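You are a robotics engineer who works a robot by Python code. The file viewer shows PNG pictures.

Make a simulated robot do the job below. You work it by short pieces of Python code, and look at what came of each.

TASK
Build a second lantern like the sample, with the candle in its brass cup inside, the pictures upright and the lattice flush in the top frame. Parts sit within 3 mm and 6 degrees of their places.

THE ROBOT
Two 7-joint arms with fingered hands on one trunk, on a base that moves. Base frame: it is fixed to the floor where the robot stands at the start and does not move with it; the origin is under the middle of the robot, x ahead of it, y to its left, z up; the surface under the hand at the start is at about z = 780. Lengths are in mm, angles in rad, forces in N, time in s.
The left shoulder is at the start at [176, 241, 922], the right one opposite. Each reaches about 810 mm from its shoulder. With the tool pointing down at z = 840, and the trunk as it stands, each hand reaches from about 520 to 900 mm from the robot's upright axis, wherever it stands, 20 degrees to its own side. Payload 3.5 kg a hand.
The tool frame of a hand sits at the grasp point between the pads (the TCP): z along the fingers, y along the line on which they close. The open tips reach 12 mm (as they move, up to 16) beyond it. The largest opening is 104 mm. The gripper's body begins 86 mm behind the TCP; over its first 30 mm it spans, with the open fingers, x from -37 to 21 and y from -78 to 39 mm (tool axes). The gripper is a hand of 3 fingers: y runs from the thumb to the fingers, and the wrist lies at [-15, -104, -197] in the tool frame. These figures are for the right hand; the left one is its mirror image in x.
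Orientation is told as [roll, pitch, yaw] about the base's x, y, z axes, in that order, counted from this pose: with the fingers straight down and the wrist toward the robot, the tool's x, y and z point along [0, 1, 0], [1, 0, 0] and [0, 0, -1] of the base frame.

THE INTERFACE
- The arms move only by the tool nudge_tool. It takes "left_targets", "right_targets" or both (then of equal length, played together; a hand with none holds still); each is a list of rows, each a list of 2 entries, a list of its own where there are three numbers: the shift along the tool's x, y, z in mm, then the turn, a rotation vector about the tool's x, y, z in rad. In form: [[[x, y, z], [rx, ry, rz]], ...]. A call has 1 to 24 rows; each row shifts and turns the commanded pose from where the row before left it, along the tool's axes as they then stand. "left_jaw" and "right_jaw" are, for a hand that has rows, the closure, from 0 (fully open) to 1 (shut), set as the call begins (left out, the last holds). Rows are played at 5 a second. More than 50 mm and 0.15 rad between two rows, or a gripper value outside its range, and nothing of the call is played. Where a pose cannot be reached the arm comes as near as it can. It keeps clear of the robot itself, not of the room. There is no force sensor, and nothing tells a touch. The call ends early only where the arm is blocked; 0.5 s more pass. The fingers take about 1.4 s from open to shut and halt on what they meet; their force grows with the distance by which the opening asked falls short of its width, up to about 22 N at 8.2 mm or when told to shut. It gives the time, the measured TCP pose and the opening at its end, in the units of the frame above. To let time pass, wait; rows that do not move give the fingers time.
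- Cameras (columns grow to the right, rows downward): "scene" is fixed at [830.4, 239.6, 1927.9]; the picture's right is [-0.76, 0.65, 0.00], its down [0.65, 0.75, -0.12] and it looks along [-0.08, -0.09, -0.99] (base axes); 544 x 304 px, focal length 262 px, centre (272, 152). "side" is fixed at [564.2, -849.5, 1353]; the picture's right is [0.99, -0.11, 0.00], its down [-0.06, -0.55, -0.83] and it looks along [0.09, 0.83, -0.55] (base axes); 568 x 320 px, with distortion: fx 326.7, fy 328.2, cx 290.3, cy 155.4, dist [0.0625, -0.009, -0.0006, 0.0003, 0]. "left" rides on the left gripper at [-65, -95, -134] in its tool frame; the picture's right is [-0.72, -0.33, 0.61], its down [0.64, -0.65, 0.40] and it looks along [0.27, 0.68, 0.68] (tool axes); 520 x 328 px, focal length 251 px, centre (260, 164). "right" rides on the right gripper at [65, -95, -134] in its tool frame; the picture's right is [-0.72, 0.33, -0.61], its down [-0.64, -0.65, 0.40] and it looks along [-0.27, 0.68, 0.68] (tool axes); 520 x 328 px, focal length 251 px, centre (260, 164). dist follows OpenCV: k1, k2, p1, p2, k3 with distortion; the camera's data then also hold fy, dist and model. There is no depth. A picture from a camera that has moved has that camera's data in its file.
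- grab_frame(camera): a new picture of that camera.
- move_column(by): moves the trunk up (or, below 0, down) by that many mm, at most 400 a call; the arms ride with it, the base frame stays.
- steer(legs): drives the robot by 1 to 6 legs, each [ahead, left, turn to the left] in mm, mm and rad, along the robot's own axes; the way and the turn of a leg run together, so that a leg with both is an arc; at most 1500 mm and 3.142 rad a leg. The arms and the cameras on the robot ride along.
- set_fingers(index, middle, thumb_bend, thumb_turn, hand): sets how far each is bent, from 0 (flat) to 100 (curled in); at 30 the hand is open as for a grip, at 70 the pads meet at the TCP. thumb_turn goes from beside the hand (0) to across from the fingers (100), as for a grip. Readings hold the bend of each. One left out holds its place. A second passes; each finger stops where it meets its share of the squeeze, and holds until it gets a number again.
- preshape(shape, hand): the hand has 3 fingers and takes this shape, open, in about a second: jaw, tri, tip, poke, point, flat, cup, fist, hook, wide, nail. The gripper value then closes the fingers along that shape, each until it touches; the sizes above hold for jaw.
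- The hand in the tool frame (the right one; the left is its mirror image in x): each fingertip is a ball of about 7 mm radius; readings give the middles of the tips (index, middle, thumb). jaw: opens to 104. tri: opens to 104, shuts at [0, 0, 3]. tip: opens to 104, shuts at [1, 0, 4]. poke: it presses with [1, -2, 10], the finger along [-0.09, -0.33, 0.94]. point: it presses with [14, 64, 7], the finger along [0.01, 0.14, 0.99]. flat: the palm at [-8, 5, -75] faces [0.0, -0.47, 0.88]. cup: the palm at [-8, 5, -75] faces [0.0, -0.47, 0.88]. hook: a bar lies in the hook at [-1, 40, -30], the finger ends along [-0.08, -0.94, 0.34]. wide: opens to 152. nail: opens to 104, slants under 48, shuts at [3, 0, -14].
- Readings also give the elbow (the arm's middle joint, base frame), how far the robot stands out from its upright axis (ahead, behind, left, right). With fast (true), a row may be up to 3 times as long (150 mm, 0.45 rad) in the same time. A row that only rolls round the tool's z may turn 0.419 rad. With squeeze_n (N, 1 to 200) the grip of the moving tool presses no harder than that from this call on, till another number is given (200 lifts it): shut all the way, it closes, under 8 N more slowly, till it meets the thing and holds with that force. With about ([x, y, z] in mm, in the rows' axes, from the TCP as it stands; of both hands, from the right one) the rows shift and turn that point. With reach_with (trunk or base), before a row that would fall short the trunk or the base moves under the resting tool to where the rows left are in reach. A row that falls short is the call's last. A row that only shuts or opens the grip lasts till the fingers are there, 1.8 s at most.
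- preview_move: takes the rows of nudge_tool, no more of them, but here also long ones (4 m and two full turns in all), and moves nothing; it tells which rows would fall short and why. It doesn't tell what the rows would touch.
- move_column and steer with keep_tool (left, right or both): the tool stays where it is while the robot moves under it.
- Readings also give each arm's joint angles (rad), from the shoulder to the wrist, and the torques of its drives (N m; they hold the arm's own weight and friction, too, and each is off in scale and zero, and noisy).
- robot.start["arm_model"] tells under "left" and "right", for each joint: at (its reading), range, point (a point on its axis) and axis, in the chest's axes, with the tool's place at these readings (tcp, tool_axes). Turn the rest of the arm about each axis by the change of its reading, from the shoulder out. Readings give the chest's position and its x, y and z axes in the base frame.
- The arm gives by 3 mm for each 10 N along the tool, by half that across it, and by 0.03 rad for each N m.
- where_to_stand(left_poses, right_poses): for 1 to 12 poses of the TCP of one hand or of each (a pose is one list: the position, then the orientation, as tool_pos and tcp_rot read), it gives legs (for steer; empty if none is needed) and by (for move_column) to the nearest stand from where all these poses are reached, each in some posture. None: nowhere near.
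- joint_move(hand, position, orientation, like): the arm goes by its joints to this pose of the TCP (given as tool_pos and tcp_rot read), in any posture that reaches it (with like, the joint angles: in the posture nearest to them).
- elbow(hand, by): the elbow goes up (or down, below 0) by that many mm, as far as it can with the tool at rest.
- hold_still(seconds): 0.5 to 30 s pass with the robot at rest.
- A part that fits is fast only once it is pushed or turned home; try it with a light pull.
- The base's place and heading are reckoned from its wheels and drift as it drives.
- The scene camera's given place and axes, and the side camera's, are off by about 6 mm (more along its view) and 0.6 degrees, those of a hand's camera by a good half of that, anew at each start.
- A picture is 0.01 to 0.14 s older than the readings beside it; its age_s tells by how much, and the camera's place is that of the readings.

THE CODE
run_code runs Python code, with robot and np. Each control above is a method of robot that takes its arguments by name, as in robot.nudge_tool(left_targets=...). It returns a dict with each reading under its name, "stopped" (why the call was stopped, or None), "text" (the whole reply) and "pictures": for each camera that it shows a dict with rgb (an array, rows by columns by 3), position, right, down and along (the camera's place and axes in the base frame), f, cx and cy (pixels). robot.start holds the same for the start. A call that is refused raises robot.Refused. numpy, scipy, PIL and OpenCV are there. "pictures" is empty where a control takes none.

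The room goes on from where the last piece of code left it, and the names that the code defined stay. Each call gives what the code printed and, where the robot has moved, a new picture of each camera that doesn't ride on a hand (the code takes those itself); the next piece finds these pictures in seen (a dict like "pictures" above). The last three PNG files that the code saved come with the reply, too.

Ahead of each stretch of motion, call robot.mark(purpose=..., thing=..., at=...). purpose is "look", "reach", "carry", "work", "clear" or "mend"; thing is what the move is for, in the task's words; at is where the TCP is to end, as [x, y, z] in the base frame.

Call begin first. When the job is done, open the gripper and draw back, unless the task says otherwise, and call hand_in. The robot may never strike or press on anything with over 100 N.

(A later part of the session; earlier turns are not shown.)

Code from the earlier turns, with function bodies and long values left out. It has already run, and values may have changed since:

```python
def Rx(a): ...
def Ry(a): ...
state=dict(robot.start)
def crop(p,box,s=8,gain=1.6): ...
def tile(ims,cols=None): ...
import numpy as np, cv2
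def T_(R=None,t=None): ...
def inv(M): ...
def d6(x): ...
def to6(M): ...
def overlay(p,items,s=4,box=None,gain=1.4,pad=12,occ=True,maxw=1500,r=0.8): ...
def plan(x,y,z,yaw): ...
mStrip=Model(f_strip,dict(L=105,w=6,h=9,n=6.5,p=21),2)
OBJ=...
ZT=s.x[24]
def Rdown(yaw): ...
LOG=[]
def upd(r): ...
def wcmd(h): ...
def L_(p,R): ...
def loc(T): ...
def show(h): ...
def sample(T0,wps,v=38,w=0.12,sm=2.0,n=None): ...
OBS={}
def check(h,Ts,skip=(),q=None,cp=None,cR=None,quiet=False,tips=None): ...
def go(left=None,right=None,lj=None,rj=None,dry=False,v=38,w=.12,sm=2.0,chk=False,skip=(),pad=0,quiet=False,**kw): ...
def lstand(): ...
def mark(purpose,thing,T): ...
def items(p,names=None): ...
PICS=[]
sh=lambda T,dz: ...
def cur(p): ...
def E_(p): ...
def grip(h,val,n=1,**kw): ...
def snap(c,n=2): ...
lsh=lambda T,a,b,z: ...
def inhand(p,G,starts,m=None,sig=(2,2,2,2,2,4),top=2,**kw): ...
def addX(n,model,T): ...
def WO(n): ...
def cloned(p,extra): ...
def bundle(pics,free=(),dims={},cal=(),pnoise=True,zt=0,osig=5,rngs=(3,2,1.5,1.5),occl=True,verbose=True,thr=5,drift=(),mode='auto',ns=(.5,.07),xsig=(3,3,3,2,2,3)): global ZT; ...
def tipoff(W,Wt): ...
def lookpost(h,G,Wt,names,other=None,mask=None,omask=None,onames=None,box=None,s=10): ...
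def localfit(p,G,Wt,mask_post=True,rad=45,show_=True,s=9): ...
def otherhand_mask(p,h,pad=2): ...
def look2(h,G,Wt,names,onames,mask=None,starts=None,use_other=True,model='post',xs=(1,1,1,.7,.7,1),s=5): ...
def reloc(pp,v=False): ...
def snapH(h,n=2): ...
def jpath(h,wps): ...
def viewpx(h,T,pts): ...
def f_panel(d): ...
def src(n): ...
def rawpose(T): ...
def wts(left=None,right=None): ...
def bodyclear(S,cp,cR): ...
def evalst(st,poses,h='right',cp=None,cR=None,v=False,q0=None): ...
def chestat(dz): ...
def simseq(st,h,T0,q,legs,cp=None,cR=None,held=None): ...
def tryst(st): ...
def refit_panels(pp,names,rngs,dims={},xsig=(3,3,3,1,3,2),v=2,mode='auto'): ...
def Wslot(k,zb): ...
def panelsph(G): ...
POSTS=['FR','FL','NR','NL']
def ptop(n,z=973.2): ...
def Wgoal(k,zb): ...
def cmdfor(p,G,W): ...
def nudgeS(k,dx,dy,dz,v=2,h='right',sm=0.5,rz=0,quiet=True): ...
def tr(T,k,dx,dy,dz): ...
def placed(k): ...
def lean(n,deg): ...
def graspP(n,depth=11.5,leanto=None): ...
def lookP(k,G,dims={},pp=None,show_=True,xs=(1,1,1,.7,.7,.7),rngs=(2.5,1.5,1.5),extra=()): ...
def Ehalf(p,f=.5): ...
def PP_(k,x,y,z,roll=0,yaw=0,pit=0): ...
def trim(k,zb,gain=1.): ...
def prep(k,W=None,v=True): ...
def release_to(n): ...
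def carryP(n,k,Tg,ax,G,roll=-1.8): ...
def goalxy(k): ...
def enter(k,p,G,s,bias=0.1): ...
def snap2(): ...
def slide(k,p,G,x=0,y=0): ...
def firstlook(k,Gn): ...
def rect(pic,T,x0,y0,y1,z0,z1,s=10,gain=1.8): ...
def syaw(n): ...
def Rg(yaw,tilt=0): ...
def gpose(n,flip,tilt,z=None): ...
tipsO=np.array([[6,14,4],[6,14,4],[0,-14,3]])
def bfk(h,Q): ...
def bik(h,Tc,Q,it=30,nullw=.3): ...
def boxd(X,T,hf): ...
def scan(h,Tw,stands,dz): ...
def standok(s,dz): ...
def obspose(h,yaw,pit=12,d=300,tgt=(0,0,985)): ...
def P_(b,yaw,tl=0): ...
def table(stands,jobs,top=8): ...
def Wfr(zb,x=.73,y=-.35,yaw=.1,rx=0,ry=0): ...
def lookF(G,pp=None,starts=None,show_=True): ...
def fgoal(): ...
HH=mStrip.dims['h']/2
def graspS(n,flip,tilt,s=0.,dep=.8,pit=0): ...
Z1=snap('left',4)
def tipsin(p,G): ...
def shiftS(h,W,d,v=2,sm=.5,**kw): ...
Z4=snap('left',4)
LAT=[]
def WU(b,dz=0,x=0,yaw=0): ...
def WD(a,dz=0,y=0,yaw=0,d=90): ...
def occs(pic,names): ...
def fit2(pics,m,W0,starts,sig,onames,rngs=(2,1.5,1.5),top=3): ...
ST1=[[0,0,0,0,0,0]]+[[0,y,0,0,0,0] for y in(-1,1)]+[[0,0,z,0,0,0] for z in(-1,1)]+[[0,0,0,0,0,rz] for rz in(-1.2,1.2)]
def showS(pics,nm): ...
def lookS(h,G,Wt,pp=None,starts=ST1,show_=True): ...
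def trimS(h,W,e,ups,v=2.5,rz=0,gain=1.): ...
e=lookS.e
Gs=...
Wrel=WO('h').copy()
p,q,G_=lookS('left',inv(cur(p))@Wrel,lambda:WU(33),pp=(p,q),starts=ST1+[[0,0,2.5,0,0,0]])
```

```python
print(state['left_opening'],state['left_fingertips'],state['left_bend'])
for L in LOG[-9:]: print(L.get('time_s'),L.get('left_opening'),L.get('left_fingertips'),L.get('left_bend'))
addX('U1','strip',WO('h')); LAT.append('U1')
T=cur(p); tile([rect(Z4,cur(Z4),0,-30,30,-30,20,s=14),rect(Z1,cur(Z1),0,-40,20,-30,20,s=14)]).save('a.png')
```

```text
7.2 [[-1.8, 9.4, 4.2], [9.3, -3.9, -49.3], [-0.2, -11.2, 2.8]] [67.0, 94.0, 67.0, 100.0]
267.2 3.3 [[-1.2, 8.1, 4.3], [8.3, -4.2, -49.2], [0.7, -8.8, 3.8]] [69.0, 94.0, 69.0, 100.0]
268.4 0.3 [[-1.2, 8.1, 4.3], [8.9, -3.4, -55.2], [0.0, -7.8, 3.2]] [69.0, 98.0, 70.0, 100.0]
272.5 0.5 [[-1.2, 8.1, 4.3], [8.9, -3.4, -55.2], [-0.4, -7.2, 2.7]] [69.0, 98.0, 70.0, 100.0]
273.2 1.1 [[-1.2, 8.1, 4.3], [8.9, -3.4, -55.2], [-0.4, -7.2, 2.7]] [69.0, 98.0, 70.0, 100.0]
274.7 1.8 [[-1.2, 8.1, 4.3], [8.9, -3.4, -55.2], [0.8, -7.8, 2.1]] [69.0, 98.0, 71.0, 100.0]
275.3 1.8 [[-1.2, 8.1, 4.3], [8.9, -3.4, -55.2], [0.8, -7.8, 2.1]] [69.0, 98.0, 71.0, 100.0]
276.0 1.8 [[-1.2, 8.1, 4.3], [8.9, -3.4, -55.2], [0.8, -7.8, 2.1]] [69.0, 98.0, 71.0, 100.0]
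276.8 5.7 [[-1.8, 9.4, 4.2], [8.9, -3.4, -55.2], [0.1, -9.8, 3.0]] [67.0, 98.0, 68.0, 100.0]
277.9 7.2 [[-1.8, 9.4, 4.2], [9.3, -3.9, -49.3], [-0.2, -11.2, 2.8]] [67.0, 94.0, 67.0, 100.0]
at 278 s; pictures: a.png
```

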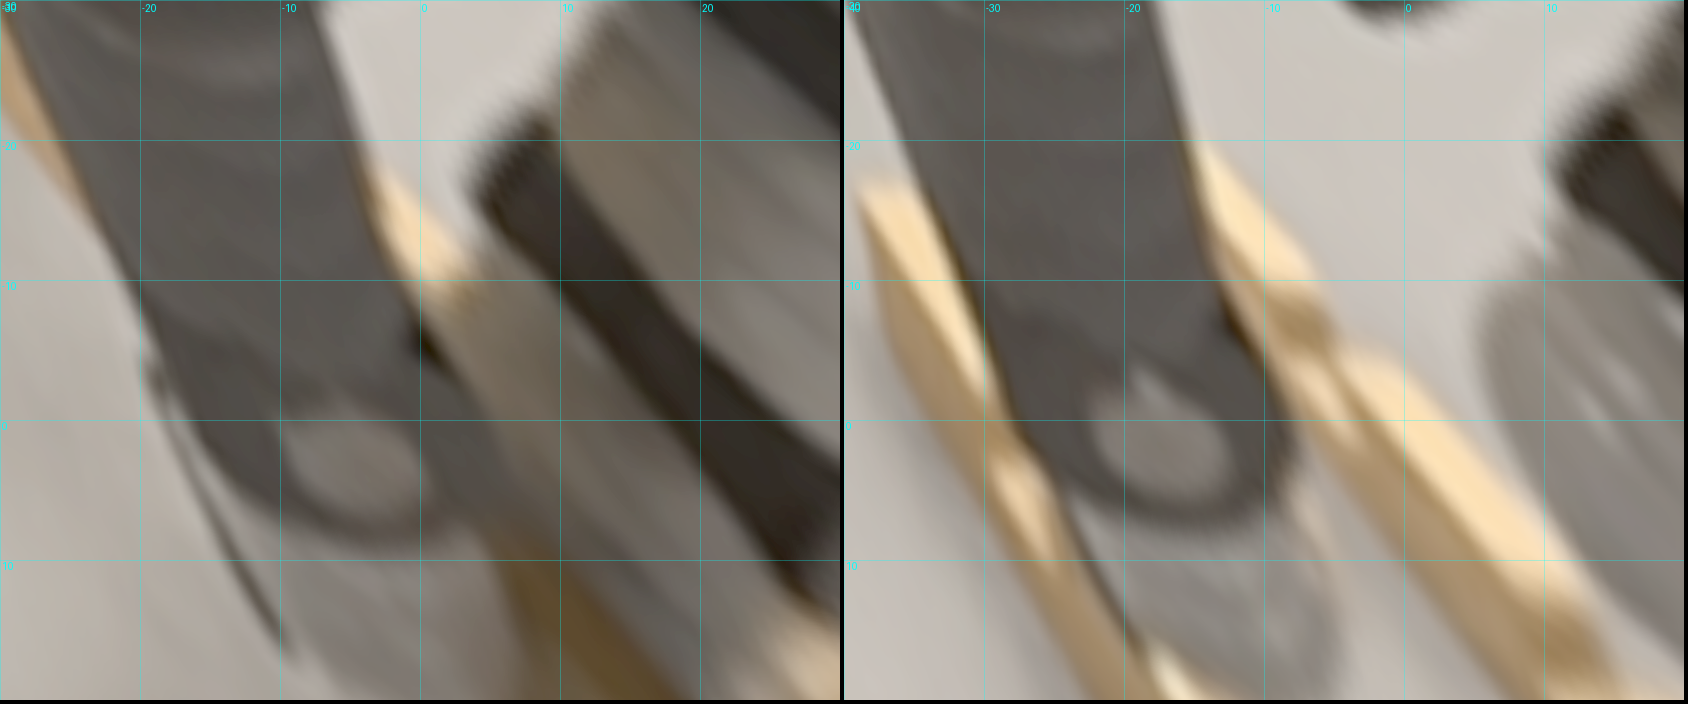

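```python
def graspS(n,flip,tilt,s=0.,dep=1.0):
    T=loc(WO(n)); R=Rdown(syaw(n)+90+flip)@Ry(tilt); ax=Rdown(syaw(n)+90+flip)[:,0]
    return L_(np.array([T[0,3],T[1,3],ZT+2*HH-dep])+s*ax-R@np.array([0,0,4.3]),R)
T0=wcmd('left'); Tg=graspS('s2',180,25,s=-11); Th=sh(Tg,30)
go(left=[(sh(T0,5),3),(sh(T0,22),10)],sm=.7,quiet=True)
wps=[lsh(T0,40,15,40),L_([170,110,1020],Rg(-90,25)),L_([300,97,900],Rg(-92,25)),Th]
check('left',sample(wcmd('left'),wps),tips=tipsO)
mark('reach','lattice strip',Tg)
go(left=wps,lj=0.83)
def obsL(h,starts=ST1,names=None):
    q=snap(h,5); q['mask']|=otherhand_mask(q,'left' if h=='right' else 'right',pad=0)
    bundle([(q,['top','base']+POSTS)],free=['top'],xsig=(.3,.3,.1,.05,.05,.15),verbose=False,rngs=(2.5,1.5,1.5))
    for n in names or LAT:
        G=GOAL[n](); W=fit2([q],mStrip,G@d6(np.array([0,0,.33,0,0,0.]))@plan(*(lambda e:(e[0],e[1],0,e[5]))(to6(inv(G)@WO(n)))),[[0,y,0,0,0,rz] for y in(-1,0,1) for rz in(-1,0,1)],(1,1,.05,.1,.05,1),['top']+[m for m in LAT if m!=n],top=1); addX(n,'strip',W); print(n,to6(inv(G)@W))
    overlay(q,items(q,['top']+LAT),7,gain=1.6).save('b.png'); return q
GOAL={'U1':lambda:WU(33)}
q=obsL('right')
Z1=snap('left',4); bundle([(Z1,['s2','rack'])],free=['s2'],osig=1.0,rngs=(3,2,1.5),verbose=2)
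overlay(Z1,items(Z1,['s2']),5,box=(220,110,400,290)).save('a.png')
```

```text
left 14 rows ikerr 0 margin (np.float64(0.07), 4, 0) q [ 1.39  0.72 -1.34  0.9   1.75 -0.7  -1.21] elb [  61.  365. 1064.] {('lantern', 'hand'): (20, 0, 20)}
left at [346.98  90.78 825.1 ] rpy [ 25.04  -0.29 -91.86] err(tool) [ 1.01  1.62  0.4  -0.12  0.04 -0.42] open 17.4 q [ 1.37  0.71 -1.29  0.88  1.72 -0.71 -1.21] elb [  61.  364. 1062.]
   [126.4] [ 0.1  -0.23  0.   -0.    0.   -0.15]
U1 [ 0.25 -0.17  0.33 -0.    0.   -0.35]
fit 142:0.16 144:0.10
s2 [883.36  30.97 -17.57]; ('n', 0) [ 0.54 -0.02 -0.42  0.03 -0.01  0.  ]
at 282 s; pictures: scene, side, b.png, a.png
```

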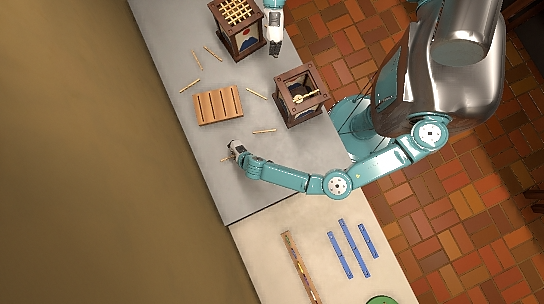

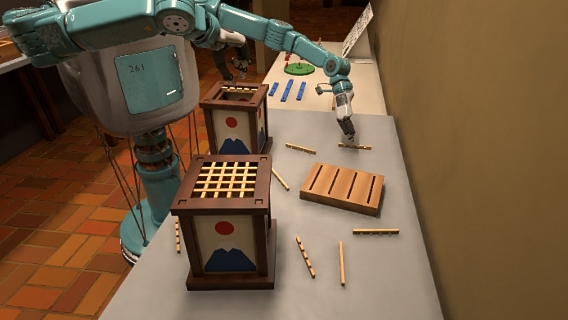

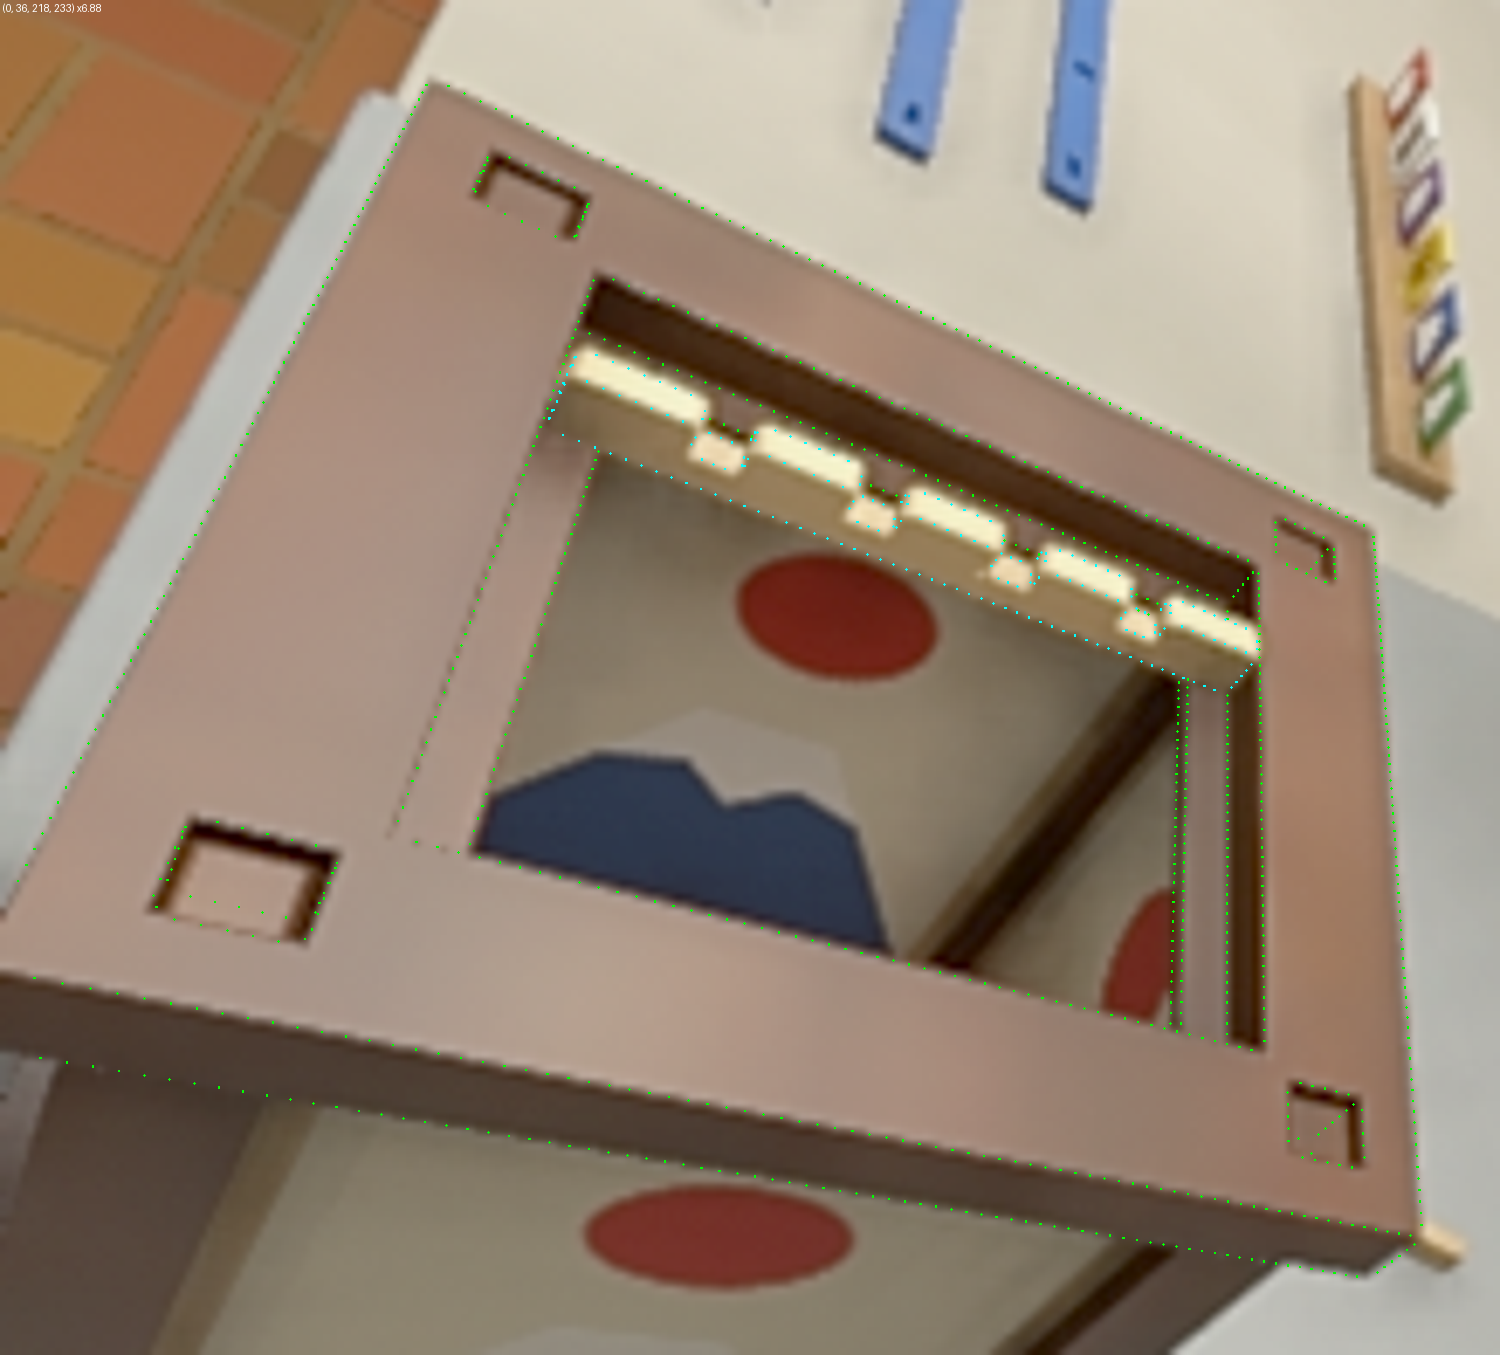

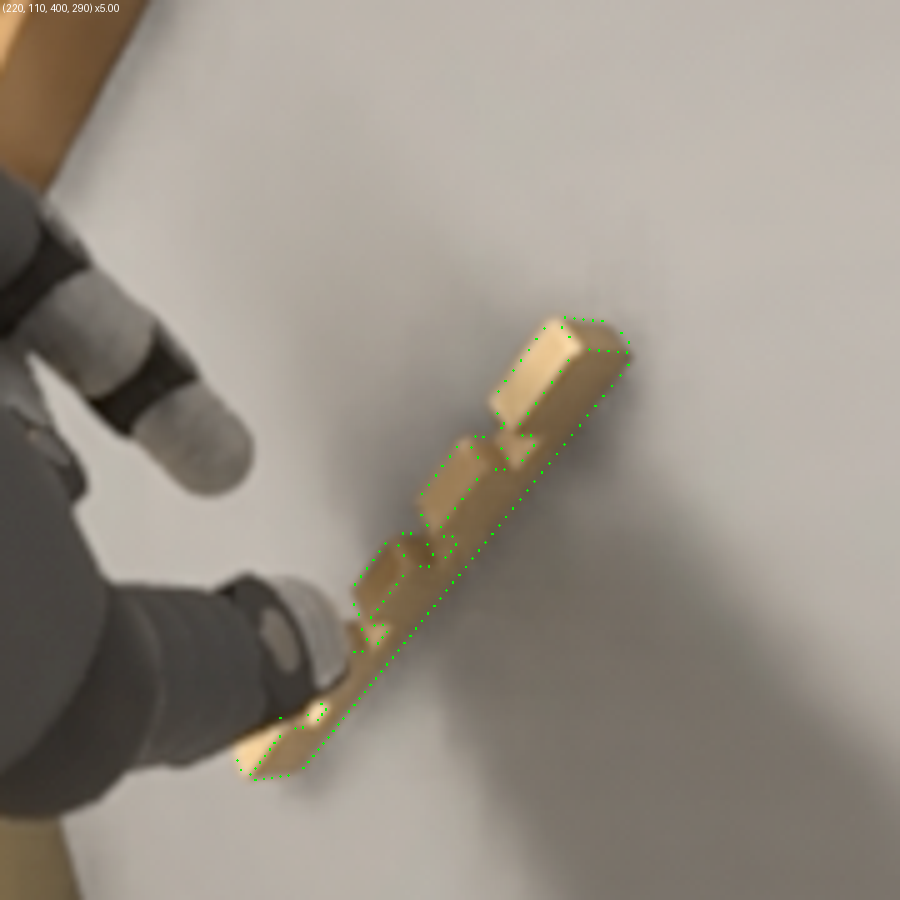

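```python
h='left'
Tg=E_(Z1)@graspS('s2',180,25,s=-11)
print(to6(loc(Tg)),to6(loc(wcmd(h))))
go(left=[(sh(Tg,8),12),(Tg,4)],sm=1.5)
Z2=snap(h,5)
print([k for k in OBJ if k.startswith('s')])
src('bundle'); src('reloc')
```

```text
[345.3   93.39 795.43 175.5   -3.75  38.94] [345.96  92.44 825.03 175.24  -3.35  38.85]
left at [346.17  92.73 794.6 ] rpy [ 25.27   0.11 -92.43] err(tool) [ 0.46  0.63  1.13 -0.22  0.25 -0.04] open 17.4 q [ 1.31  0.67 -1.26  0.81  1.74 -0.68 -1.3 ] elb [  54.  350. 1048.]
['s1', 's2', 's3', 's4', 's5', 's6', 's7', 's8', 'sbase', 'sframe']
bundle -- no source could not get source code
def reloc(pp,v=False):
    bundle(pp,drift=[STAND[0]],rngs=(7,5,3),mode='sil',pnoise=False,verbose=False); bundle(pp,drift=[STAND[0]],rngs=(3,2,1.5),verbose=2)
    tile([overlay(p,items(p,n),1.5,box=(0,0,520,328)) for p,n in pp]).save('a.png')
at 284 s; pictures: scene, side
```

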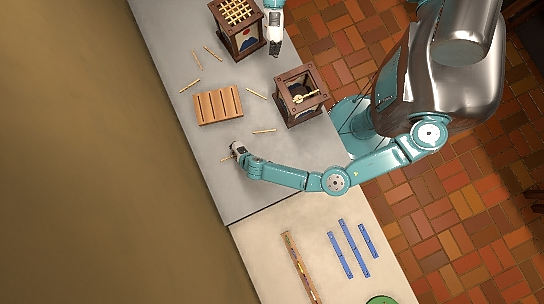

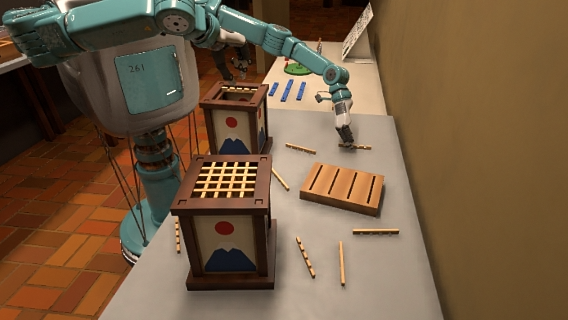

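```python
import inspect
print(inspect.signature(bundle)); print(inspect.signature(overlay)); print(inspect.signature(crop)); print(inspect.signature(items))
print('before',to6(loc(WO('s2'))), tipsin(Z2,inv(cur(Z2))@WO('s2')))
bundle([(Z1,['s2']),(Z2,['s2'])],free=['s2'],rngs=(3,2,1.5),verbose=2)
print('after',to6(loc(WO('s2'))), tipsin(Z2,inv(cur(Z2))@WO('s2')))
overlay(Z2,items(Z2,['s2']),5,gain=1.2).save('a.png')
```

```text
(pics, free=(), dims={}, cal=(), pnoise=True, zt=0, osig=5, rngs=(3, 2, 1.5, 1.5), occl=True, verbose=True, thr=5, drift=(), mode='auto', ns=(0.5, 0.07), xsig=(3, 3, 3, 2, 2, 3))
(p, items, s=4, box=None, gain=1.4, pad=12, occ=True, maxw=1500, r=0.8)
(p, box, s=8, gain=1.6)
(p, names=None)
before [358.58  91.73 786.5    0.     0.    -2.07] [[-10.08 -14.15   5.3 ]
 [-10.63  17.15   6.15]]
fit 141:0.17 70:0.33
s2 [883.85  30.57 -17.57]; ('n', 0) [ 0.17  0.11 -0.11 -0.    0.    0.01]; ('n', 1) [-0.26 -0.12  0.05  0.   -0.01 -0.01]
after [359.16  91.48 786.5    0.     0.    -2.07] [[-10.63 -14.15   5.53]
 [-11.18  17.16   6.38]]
at 284 s; pictures: a.png
```

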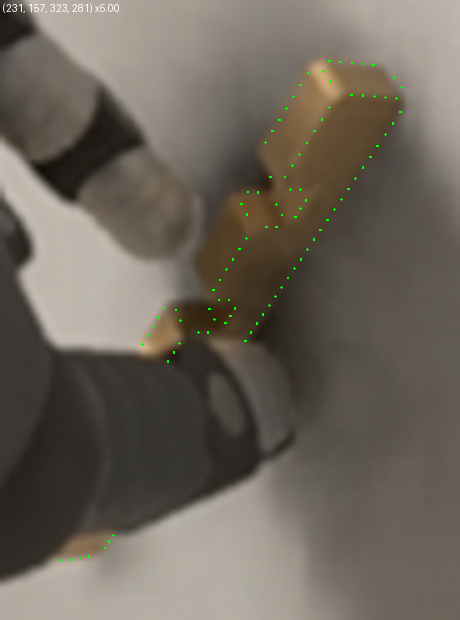

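```python
shiftS(h,WO('s2'),[0,-1.3,0])
grip(h,1.0,squeeze_n=4)
Z3=snap(h,5)
G2s=inv(cur(Z3))@WO('s2')
print(tipsin(Z3,G2s))
mark('carry','notch-up lattice strip',WU(11)@inv(G2s))
go(left=[(sh(wcmd(h),6),4),(sh(wcmd(h),20),8)],sm=1)
Z4=snap(h,5)
G2s=inhand(Z4,G2s,[[0,0,0,0,0,0],[0,0,0,0,3,0],[0,0,0,0,-3,0],[0,1,0,0,0,2],[0,-1,0,0,0,-2]],m=mStrip)
print(tipsin(Z4,G2s)); addX('h','strip',cur(Z4)@G2s); print(to6(loc(WO('h'))))
overlay(Z4,items(Z4,['h']),5,gain=1.2).save('a.png')
```

```text
left at [344.51  90.64 795.5 ] rpy [ 24.92   0.23 -92.26] err(tool) [-0.59  1.48 -0.36 -0.04 -0.09 -0.14] open 0.5 q [ 1.32  0.66 -1.26  0.79  1.74 -0.69 -1.3 ] elb [  54.  351. 1048.]
tips [ -1.2   6.6   4.8   9.4  -3.4 -53.2   0.6  -9.8   2.7] bend [69.0, 97.0, 69.0, 100.0]
[[-12.72  -7.86   3.82]
 [-11.91   8.52   6.55]]
left at [344.07  90.71 814.  ] rpy [ 24.75   0.34 -92.26] err(tool) [-1.62  1.43  0.81  0.06 -0.26 -0.1 ] open 0.6 q [ 1.37  0.7  -1.33  0.86  1.75 -0.7  -1.24] elb [  60.  359. 1059.]
22.1 [-0.38 -1.3   0.51 -1.23 -2.43  2.55]
20.5 [-0.51 -0.53  1.24  0.41 -0.15  1.34]
[[-13.67  -5.67   5.65]
 [-12.38   2.79   7.45]]
[357.84  91.83 804.5    0.07   2.51  -4.93]
at 287 s; pictures: scene, side, a.png
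```

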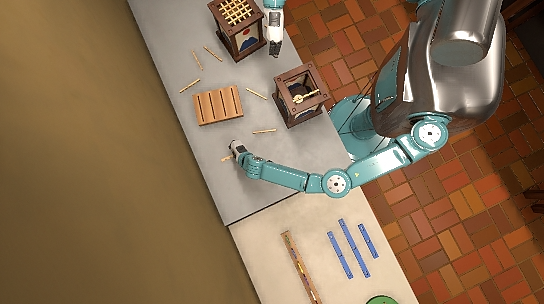

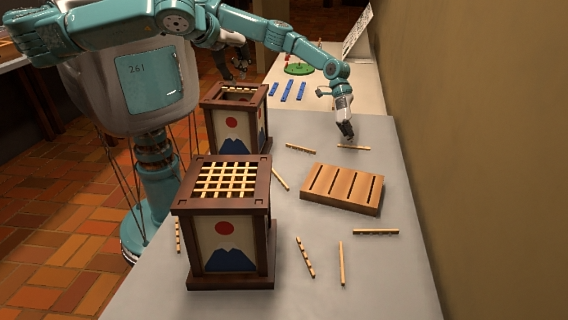

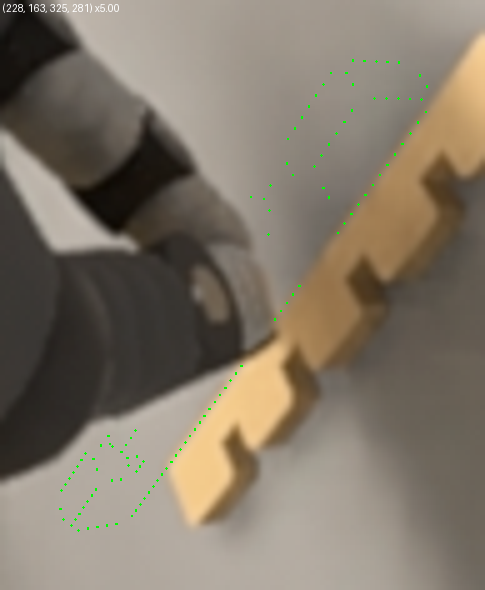

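```python
print(HH,ZT)
W0=WO('s2').copy(); S2OLD=W0.copy()
best=[]
for sg in (1,-1):
    Wl=W0@T_(Rx(-90*sg),[0,sg*8.7,3.05-HH])
    print(sg,to6(loc(Wl)))
    W=fit2([Z4],mStrip,Wl,[[x,0,y,0,ry,0] for x in(-2,0,2) for y in(-4,-2,0,2,4) for ry in(-4,0,4)],(2,.05,2,.05,2,.05),[],top=2)
    best.append(W)
addX('l2','strip',best[0]); print(to6(loc(best[0])))
overlay(Z4,items(Z4,['l2']),5,gain=1.2,pad=25).save('a.png')
print(Z2['tips'],Z1['tips'])
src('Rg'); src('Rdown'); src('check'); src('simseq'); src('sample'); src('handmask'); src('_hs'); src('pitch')
```

```text
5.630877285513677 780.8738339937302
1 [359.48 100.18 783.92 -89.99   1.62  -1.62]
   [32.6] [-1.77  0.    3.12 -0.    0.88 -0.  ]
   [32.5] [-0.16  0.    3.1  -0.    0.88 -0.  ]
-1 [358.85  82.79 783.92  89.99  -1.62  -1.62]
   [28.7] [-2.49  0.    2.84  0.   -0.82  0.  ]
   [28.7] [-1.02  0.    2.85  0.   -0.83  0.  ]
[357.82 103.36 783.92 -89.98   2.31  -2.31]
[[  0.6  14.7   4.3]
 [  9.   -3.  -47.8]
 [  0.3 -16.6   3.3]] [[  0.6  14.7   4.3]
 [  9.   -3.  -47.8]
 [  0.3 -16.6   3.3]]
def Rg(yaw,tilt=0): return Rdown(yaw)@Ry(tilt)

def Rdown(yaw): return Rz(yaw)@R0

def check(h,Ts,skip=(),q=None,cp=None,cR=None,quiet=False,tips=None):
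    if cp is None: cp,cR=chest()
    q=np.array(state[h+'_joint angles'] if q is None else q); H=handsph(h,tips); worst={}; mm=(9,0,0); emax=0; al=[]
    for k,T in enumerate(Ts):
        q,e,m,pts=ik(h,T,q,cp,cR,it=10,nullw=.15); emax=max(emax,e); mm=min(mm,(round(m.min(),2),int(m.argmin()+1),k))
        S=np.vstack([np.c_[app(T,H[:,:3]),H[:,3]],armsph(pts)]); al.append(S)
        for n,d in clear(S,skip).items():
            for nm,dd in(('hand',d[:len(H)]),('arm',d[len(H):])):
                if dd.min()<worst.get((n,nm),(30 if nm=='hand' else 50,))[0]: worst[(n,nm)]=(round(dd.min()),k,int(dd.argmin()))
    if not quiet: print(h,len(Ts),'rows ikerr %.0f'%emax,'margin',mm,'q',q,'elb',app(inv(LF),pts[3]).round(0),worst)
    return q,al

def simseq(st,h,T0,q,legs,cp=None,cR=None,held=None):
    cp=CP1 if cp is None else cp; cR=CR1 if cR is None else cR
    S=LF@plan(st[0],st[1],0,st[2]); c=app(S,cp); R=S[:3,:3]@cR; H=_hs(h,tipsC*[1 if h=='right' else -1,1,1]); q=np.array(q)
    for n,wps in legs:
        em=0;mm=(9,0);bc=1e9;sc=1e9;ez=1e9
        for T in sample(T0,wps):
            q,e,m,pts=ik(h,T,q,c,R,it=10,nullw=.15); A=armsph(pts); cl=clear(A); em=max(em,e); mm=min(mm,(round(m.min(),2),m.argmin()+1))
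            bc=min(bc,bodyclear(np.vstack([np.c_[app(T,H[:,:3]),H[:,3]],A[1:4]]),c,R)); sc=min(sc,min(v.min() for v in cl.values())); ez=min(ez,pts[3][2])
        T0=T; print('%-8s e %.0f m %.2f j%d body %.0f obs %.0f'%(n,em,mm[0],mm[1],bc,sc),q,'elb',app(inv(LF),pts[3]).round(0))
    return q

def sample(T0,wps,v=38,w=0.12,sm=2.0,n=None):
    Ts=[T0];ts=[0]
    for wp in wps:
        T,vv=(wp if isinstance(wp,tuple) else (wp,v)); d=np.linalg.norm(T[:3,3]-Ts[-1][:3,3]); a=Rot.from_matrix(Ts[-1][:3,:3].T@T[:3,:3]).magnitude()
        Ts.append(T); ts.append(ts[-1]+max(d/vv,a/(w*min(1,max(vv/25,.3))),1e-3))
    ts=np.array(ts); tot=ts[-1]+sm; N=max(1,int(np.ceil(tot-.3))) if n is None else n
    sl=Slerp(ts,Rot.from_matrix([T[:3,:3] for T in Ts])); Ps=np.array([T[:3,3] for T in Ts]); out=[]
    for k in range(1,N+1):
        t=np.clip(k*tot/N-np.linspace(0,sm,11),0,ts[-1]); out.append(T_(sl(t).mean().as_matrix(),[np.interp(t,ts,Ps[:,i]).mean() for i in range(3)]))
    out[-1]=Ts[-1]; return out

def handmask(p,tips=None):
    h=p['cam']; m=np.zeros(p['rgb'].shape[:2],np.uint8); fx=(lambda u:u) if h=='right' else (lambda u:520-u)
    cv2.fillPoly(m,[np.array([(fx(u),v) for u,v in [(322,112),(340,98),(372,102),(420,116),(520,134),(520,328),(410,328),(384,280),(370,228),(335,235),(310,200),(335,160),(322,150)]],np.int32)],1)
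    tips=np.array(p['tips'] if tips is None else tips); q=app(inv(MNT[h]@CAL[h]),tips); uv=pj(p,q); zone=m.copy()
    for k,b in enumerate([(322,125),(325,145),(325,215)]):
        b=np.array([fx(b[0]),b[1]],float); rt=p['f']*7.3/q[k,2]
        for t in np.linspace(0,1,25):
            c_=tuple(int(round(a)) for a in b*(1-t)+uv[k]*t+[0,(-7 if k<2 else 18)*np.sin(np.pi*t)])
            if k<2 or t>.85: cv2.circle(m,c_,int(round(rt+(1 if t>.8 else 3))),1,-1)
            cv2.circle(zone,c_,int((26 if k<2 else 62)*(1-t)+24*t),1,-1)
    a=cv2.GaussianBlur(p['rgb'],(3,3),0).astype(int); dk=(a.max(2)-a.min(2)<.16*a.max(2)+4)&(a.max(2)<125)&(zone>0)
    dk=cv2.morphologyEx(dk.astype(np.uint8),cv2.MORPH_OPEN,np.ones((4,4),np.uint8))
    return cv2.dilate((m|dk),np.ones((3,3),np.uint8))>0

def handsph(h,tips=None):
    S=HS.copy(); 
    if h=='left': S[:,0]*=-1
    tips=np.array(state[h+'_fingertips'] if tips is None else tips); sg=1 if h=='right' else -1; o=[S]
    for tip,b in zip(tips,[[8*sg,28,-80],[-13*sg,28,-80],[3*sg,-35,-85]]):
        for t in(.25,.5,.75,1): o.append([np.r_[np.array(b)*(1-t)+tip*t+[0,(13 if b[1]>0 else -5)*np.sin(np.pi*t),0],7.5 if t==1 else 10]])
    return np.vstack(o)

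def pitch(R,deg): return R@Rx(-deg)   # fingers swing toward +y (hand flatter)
at 287 s; pictures: a.png
```

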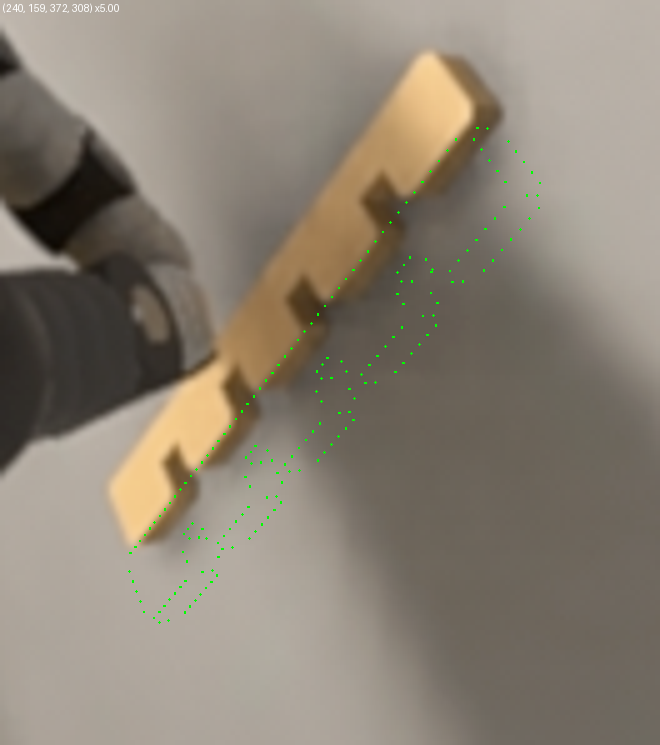

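```python
Wl=W0@T_(Rx(-90),[0,0,3.05-HH])
W=fit2([Z4],mStrip,Wl,[[x,0,y,0,ry,0] for x in(-2,0,2) for y in(-4,-2,0,2,4) for ry in(-4,0,4)],(2,.05,2,.05,2,.05),[],top=3)
addX('l2','strip',W); print(to6(loc(W)))
tile([overlay(Z4,items(Z4,['l2']),5,gain=1.2,pad=15),overlay(Z3,items(Z3,['l2']),5,gain=1.2,pad=15)]).save('a.png')
print(tipsin(Z3,inv(cur(Z3))@W))
```

```text
[67.3] [-4.46  0.    0.19 -0.01  0.89  0.  ]
   [47.8] [-2.72  0.    0.23 -0.    1.21  0.01]
   [39.4] [-1.06 -0.   -3.61 -0.    0.79 -0.  ]
[354.71  91.83 783.92 -89.98   2.32  -2.32]
[[-8.14 -6.4  -8.18]
 [-7.58 -9.14  8.22]]
at 287 s; pictures: a.png
```

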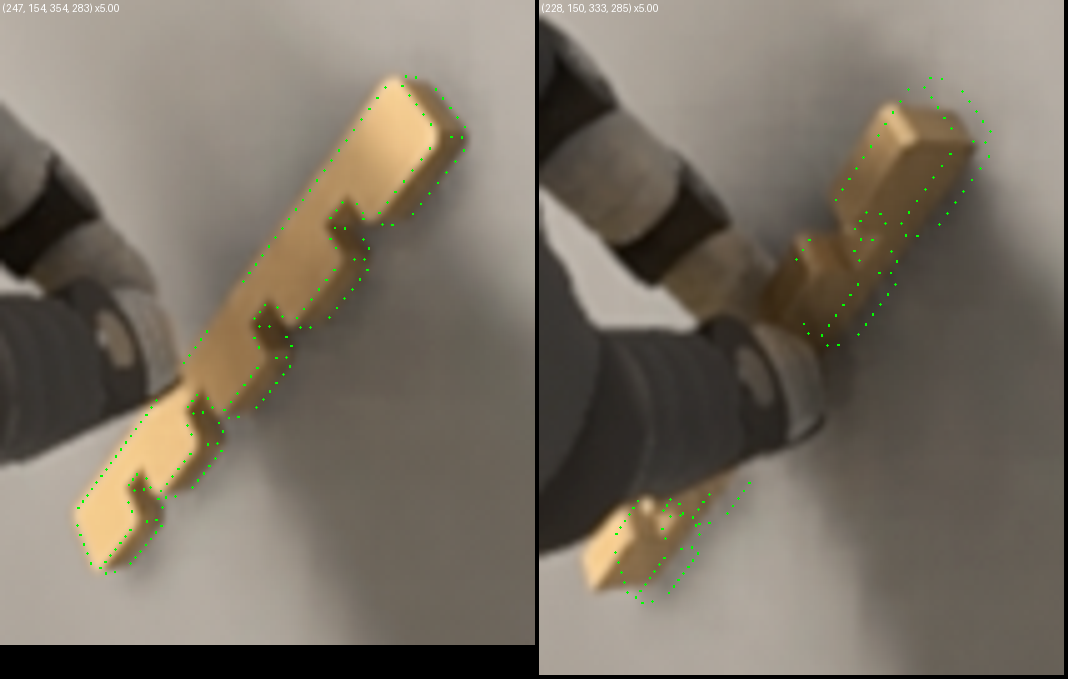

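```python
Wh=fit2([Z3],mStrip,S2OLD,[[x,y,0,rx,0,rz] for x in(-2,0,2) for y in(-2,0,2) for rx in(-25,-12,0,12) for rz in(-3,0,3)],(2,2,.5,8,1,2),[],top=4)
addX('h','strip',Wh); print(to6(loc(Wh)), tipsin(Z3,inv(cur(Z3))@Wh))
tile([overlay(Z3,items(Z3,['h']),7,gain=1.5,pad=15),crop(Z3,(228,150,333,285),7,1.5),crop(Z2,(228,150,333,285),7,1.5)]).save('a.png')
print([ (i,p['cam'],p['tips'][[0,2]].ravel()) for i,p in list(enumerate(PICS))[-24:] if p['cam']=='left'])
print(state['left_opening'] if 'left_opening' in state else list(state.keys()))
```

```text
[46.9] [-2.34 -0.24 -0.13  0.25  0.02 -1.9 ]
   [44.7] [-1.88 -0.45 -0.23  0.21  0.19 -1.9 ]
   [41.7] [-2.47 -0.59 -0.37  0.06 -0.34 -1.38]
   [39.3] [-1.47 -0.23 -0.04 -0.36  0.64 -2.38]
[356.82  91.33 786.38   0.25   0.01  -3.96] [[-10.13  -7.95   3.98]
 [ -9.86   8.47   6.64]]
[(170, 'left', array([  0. ,  16.4,   3.3,  -0.2, -16.7,   2.4])), (172, 'left', array([  0. ,  16.4,   3.3,  -0.2, -16.7,   2.4])), (173, 'left', array([-1.2,  8.1,  4.3,  0.7, -8.8,  3.8])), (174, 'left', array([-1.2,  8.1,  4.3,  0. , -7.8,  3.2])), (175, 'left', array([-1.2,  8.1,  4.3, -0.4, -7.2,  2.7])), (177, 'left', array([-1.2,  8.1,  4.3, -0.4, -7.2,  2.7])), (179, 'left', array([-1.2,  8.1,  4.3,  0.8, -7.8,  2.1])), (181, 'left', array([-1.2,  8.1,  4.3,  0.8, -7.8,  2.1])), (183, 'left', array([-1.2,  8.1,  4.3,  0.8, -7.8,  2.1])), (185, 'left', array([-1.8,  9.4,  4.2,  0.1, -9.8,  3. ])), (187, 'left', array([ -1.8,   9.4,   4.2,  -0.2, -11.2,   2.8])), (190, 'left', array([  0.6,  14.7,   4.3,   0.3, -16.6,   3.3])), (191, 'left', array([  0.6,  14.7,   4.3,   0.3, -16.6,   3.3])), (192, 'left', array([-1.2,  6.6,  4.8,  0.6, -9.8,  2.7])), (193, 'left', array([-2. ,  3.1,  3.1,  0.3, -5.3,  2.3]))]
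0.6
at 287 s; pictures: none, as the robot has not moved
```

```python
Wl=fit2([Z4],mStrip,WO('l2'),[[x,0,y,0,0,0] for x in(-1,0,1) for y in(-1,0,1)],(2,.05,2,.05,2,.05),[],top=2); addX('l2','strip',Wl); Tl=loc(Wl); print(to6(Tl))
yl=np.degrees(np.arctan2(Tl[1,0],Tl[0,0])); print(yl)
c=Tl[:3,3]
def PE(tilt,dz=0,db=0): return L_([c[0],c[1]+2+db,ZT+9+dz],Rg(yl,tilt))
tw=np.array([[0,66,0],[9,-3,-48],[0,-66,0]])
print(lstand() if True else '')
for t0,t1 in((-45,45),(-40,50),(-50,40)):
    print(t0,t1)
    q,_=check('left',sample(wcmd('left'),[sh(wcmd('left'),25),PE(t0,45),PE(t0)]),tips=tw)
    q,_=check('left',sample(PE(t0),[PE(t1)]),tips=tw,q=q)
print(OBS.keys(), OBS['rack'])
print(robot.start['arm_model']['left'] if False else '')
```

```text
[69.9] [-0.24 -0.   -0.13 -0.01 -0.08 -0.  ]
[354.47  91.71 783.93 -89.99   2.26  -2.25]
-2.870893527653037
[-434.39  194.95  -33.76]
-45 45
left 20 rows ikerr 0 margin (np.float64(0.84), 4, 5) q [ 1.23  0.79 -1.43  0.9   1.8  -0.21  0.6 ] elb [  46.  393. 1032.] {('table', 'hand'): (1, 19, 12)}
left 15 rows ikerr 1383 margin (np.float64(0.0), 2, 11) q [ 1.57 -0.21 -2.14  0.08  1.23 -1.89 -3.  ] elb [ -44.  116. 1079.] {('table', 'hand'): (1, 0, 12), ('lantern', 'arm'): (-76, 11, 3), ('table', 'arm'): (11, 11, 3), ('lbase', 'arm'): (-12, 11, 3), ('rack', 'hand'): (9, 14, 7)}
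-40 50
left 20 rows ikerr 0 margin (np.float64(0.85), 4, 0) q [ 1.3   0.79 -1.52  0.94  1.49 -0.25  0.92] elb [  51.  390. 1044.] {('table', 'hand'): (1, 19, 12)}
left 15 rows ikerr 1919 margin (np.float64(0.0), 2, 13) q [ 2.14  0.46 -2.55  1.93 -1.78  1.24 -1.55] elb [  57.  297. 1227.] {('table', 'hand'): (1, 0, 12), ('lantern', 'arm'): (23, 9, 2), ('rack', 'hand'): (-4, 14, 7)}
-50 40
left 20 rows ikerr 0 margin (np.float64(0.8), 4, 7) q [ 1.12  0.76 -1.22  0.86  2.04 -0.24  0.27] elb [  37.  394. 1012.] {('table', 'hand'): (1, 19, 12)}
left 15 rows ikerr 1275 margin (np.float64(0.0), 3, 14) q [ 1.81  0.22 -2.57  0.96  1.18 -1.21 -3.  ] elb [  45.  221. 1139.] {('table', 'hand'): (1, 0, 12), ('lantern', 'arm'): (-23, 13, 3), ('rack', 'hand'): (22, 14, 7)}
dict_keys(['table', 'wall', 'sample', 'rack', 'lantern', 'lbase']) (array([[   0.89,    0.46,    0.  ,  784.7 ],
       [  -0.46,    0.89,   -0.  , -179.57],
       [  -0.  ,    0.  ,    1.  ,  796.  ],
       [   0.  ,    0.  ,    0.  ,    1.  ]]), [99, 70, 15])
at 287 s; pictures: none, as the robot has not moved
```

```python
q0,_=check('left',sample(wcmd('left'),[sh(wcmd('left'),25),PE(-45,45),PE(-45)]),tips=tw)
for a_,b_,y_ in((300,130,-3),(270,140,-3),(250,150,-10),(280,140,-15),(250,170,-3)):
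    Te=L_([a_,b_,ZT+10],Rg(y_,45)); print(a_,b_,y_)
    q,_=check('left',sample(PE(-45),[sh(PE(-45),8),sh(Te,8),Te]),tips=tw,q=q0)
    Tn=L_([a_,b_,ZT+12],Rg(y_-90,20))
    q,_=check('left',sample(Te,[sh(Te,40),sh(Tn,40),Tn]),tips=tw,q=q)
print(OBS['table'],OBS['wall'])
```

```text
left 20 rows ikerr 0 margin (np.float64(0.84), 4, 5) q [ 1.23  0.79 -1.43  0.9   1.8  -0.21  0.6 ] elb [  46.  393. 1032.] {('table', 'hand'): (1, 19, 12)}
300 130 -3
left 16 rows ikerr 0 margin (np.float64(0.46), 4, 15) q [ 1.49  0.13 -2.02  0.5   0.88 -1.38  0.96] elb [  17.  196. 1055.] {('table', 'hand'): (2, 15, 12), ('lantern', 'arm'): (-18, 15, 2)}
left 18 rows ikerr 0 margin (np.float64(0.53), 4, 0) q [ 1.48  0.89 -1.69  1.13  2.   -0.56 -1.2 ] elb [  58.  412. 1084.] {('table', 'hand'): (4, 17, 12), ('lantern', 'arm'): (-10, 0, 2)}
270 140 -3
left 16 rows ikerr 0 margin (np.float64(0.49), 6, 15) q [ 1.56  0.28 -2.04  0.88  0.86 -1.51  1.14] elb [  42.  233. 1075.] {('table', 'hand'): (2, 15, 12), ('lantern', 'arm'): (-1, 15, 3), ('lantern', 'hand'): (27, 15, 5)}
left 18 rows ikerr 0 margin (np.float64(0.44), 6, 1) q [ 1.56  0.98 -1.84  1.34  1.92 -0.45 -1.05] elb [  54.  437. 1101.] {('table', 'hand'): (4, 17, 12), ('lantern', 'hand'): (6, 5, 5), ('lantern', 'arm'): (0, 0, 3)}
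250 150 -10
left 16 rows ikerr 0 margin (np.float64(0.46), 6, 15) q [ 1.59  0.41 -2.05  1.21  0.77 -1.55  1.22] elb [  57.  270. 1087.] {('table', 'hand'): (2, 15, 12), ('lantern', 'hand'): (-8, 15, 5), ('lantern', 'arm'): (-17, 15, 3)}
left 18 rows ikerr 0 margin (np.float64(0.42), 6, 1) q [ 1.56  1.03 -1.85  1.39  2.06 -0.49 -1.27] elb [  49.  452. 1104.] {('table', 'hand'): (4, 17, 12), ('lantern', 'hand'): (-19, 3, 5), ('lantern', 'arm'): (-16, 0, 3)}
280 140 -15
left 16 rows ikerr 0 margin (np.float64(0.52), 3, 14) q [ 1.58  0.4  -2.04  1.1   0.72 -1.43  1.11] elb [  55.  266. 1083.] {('table', 'hand'): (2, 15, 12), ('lantern', 'arm'): (-4, 15, 3), ('lantern', 'hand'): (13, 15, 5)}
left 18 rows ikerr 0 margin (np.float64(0.53), 6, 1) q [ 1.47  0.92 -1.67  1.13  2.19 -0.68 -1.54] elb [  56.  422. 1085.] {('table', 'hand'): (4, 17, 12), ('lantern', 'hand'): (5, 3, 5), ('lantern', 'arm'): (-3, 0, 3)}
250 170 -3
left 16 rows ikerr 0 margin (np.float64(0.42), 6, 15) q [ 1.59  0.41 -2.06  1.16  0.84 -1.59  1.26] elb [  57.  271. 1087.] {('table', 'hand'): (2, 15, 12), ('lantern', 'arm'): (-6, 15, 3), ('lantern', 'hand'): (7, 15, 5)}
left 18 rows ikerr 0 margin (np.float64(0.38), 6, 1) q [ 1.61  1.09 -1.92  1.48  1.89 -0.4  -1.02] elb [  44.  468. 1112.] {('table', 'hand'): (4, 17, 12), ('lantern', 'hand'): (-9, 4, 5), ('lantern', 'arm'): (-5, 0, 3)}
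(array([[   0.96,    0.27,    0.  ,  655.47],
       [  -0.27,    0.96,    0.  , -208.58],
       [   0.  ,    0.  ,    1.  ,    0.  ],
       [   0.  ,    0.  ,    0.  ,    1.  ]]), [306, 900, 781]) (array([[   0.96,    0.27,    0.  , 1101.11],
       [  -0.27,    0.96,    0.  , -124.62],
       [   0.  ,    0.  ,    1.  , 1000.  ],
       [   0.  ,    0.  ,    0.  ,    1.  ]]), [100, 2000, 1000])
at 287 s; pictures: none, as the robot has not moved
```

```python
q0,_=check('left',sample(wcmd('left'),[sh(wcmd('left'),25),PE(-50,45),PE(-50)]),tips=tw)
for a_,b_,y_,fl in((340,170,-30,-90),(330,190,-20,-90),(330,150,-45,90),(320,170,-70,90),(320,190,-90,90),(320,220,-10,-90)):
    Te=L_([a_,b_,ZT+10],Rg(y_,38)); print(a_,b_,y_)
    q,_=check('left',sample(PE(-50),[sh(PE(-50),8),sh(Te,8),Te]),tips=tw,q=q0)
    Tn=L_([a_,b_,ZT+12],Rg(y_+fl,22))
    q,_=check('left',sample(Te,[sh(Te,40),sh(Tn,40),Tn]),tips=tw,q=q)
```

```text
left 20 rows ikerr 0 margin (np.float64(0.8), 4, 7) q [ 1.12  0.76 -1.22  0.86  2.04 -0.24  0.27] elb [  37.  394. 1012.] {('table', 'hand'): (1, 19, 12)}
340 170 -30
left 16 rows ikerr 0 margin (np.float64(0.51), 3, 13) q [ 1.61  0.62 -2.03  1.18  0.63 -1.04  0.96] elb [  68.  333. 1097.] {('table', 'hand'): (2, 15, 12)}
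left 18 rows ikerr 1102 margin (np.float64(0.0), 2, 16) q [ 1.11 -0.4  -1.9   0.03  1.79 -2.01 -3.  ] elb [-137.  111.  977.] {('table', 'hand'): (4, 17, 12), ('lantern', 'arm'): (-89, 17, 3), ('table', 'arm'): (31, 17, 3), ('lbase', 'arm'): (8, 17, 3)}
330 190 -20
left 16 rows ikerr 0 margin (np.float64(0.49), 3, 13) q [ 1.62  0.61 -2.05  1.17  0.7  -1.17  1.05] elb [  68.  328. 1098.] {('table', 'hand'): (2, 15, 12)}
left 18 rows ikerr 0 margin (np.float64(0.54), 3, 0) q [ 1.38  0.82 -1.48  0.68  2.32 -0.98 -1.96] elb [  57.  395. 1066.] {('table', 'hand'): (4, 17, 12)}
330 150 -45
left 17 rows ikerr 0 margin (np.float64(0.58), 3, 14) q [ 1.59  0.72 -1.98  1.32  0.49 -0.91  0.84] elb [  67.  362. 1095.] {('table', 'hand'): (0, 6, 20)}
left 18 rows ikerr 1583 margin (np.float64(0.0), 3, 13) q [ 1.06  0.36  2.57  0.03  2.86 -2.01  1.05] elb [  2. 336. 951.] {('table', 'hand'): (4, 17, 12), ('lantern', 'arm'): (37, 11, 2), ('table', 'arm'): (3, 17, 3)}
320 170 -70
left 18 rows ikerr 0 margin (np.float64(0.83), 3, 16) q [ 1.42  0.99 -1.73  1.48  0.44 -0.55  0.39] elb [  48.  443. 1079.] {('table', 'hand'): (-6, 7, 20)}
left 18 rows ikerr 0 margin (np.float64(0.46), 6, 14) q [ 1.42  0.38 -1.46  0.66  0.65 -1.46  1.22] elb [  47.  264. 1054.] {('table', 'hand'): (4, 17, 12)}
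320 190 -90
left 20 rows ikerr 0 margin (np.float64(0.84), 5, 0) q [ 1.14  1.09 -1.33  1.39  1.33 -0.33 -0.89] elb [  26.  479. 1056.] {('table', 'hand'): (-11, 8, 20)}
left 18 rows ikerr 0 margin (np.float64(0.51), 6, 15) q [ 1.16  0.61 -1.03  1.12  0.33 -1.44  0.93] elb [  41.  347. 1012.] {('table', 'hand'): (4, 17, 12)}
320 220 -10
left 15 rows ikerr 0 margin (np.float64(0.39), 3, 3) q [ 1.64  0.62 -2.08  1.17  0.77 -1.27  1.14] elb [  68.  331. 1101.] {('table', 'hand'): (2, 14, 12)}
left 18 rows ikerr 0 margin (np.float64(0.51), 3, 0) q [ 1.41  1.02 -1.6   1.01  2.3  -0.73 -1.73] elb [  46.  451. 1082.] {('table', 'hand'): (4, 17, 12)}
at 287 s; pictures: none, as the robot has not moved
```

```python
Tn=E_(Z4)@PE(-48,32)
mark('mend','fallen lattice strip',PE(-48))
go(left=[sh(wcmd('left'),15),Tn],lj=0.0)
print(np.array(state['left_fingertips']).ravel(),state['left_bend'])
r=upd(robot.set_fingers(index=25,thumb_bend=25,hand='left')); show('left')
print(np.array(state['left_fingertips']).ravel(),state['left_bend'])
Y1=snap('left',5)
overlay(Y1,items(Y1,['l2']),2.5,box=(0,0,520,328),gain=1.2).save('a.png')
```

```text
left at [355.49  94.06 824.2 ] rpy [-48.13  -0.11  -2.76] err(tool) [-1.82  0.49  0.12 -0.06 -0.14 -0.16] open 94.0 q [ 1.35  0.86 -1.6   1.    2.   -0.15  0.56] elb [  50.  408. 1060.]
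[ -0.8  54.7   3.3   7.4  -4.2 -46.6   0.1 -58.7   1.6] [32.0, 93.0, 35.0, 98.0]
left at [355.56  94.19 824.1 ] rpy [-48.13  -0.23  -2.88] err(tool) [-1.66  0.55  0.1  -0.05 -0.14  0.  ] open 108.7 q [ 1.35  0.86 -1.6   1.    2.   -0.16  0.56] elb [  50.  408. 1060.]
[ -6.8  64.6   0.4   7.4  -4.2 -46.6   0.  -58.8   2.1] [26.0, 93.0, 34.0, 97.0]
at 292 s; pictures: scene, side, a.png
```

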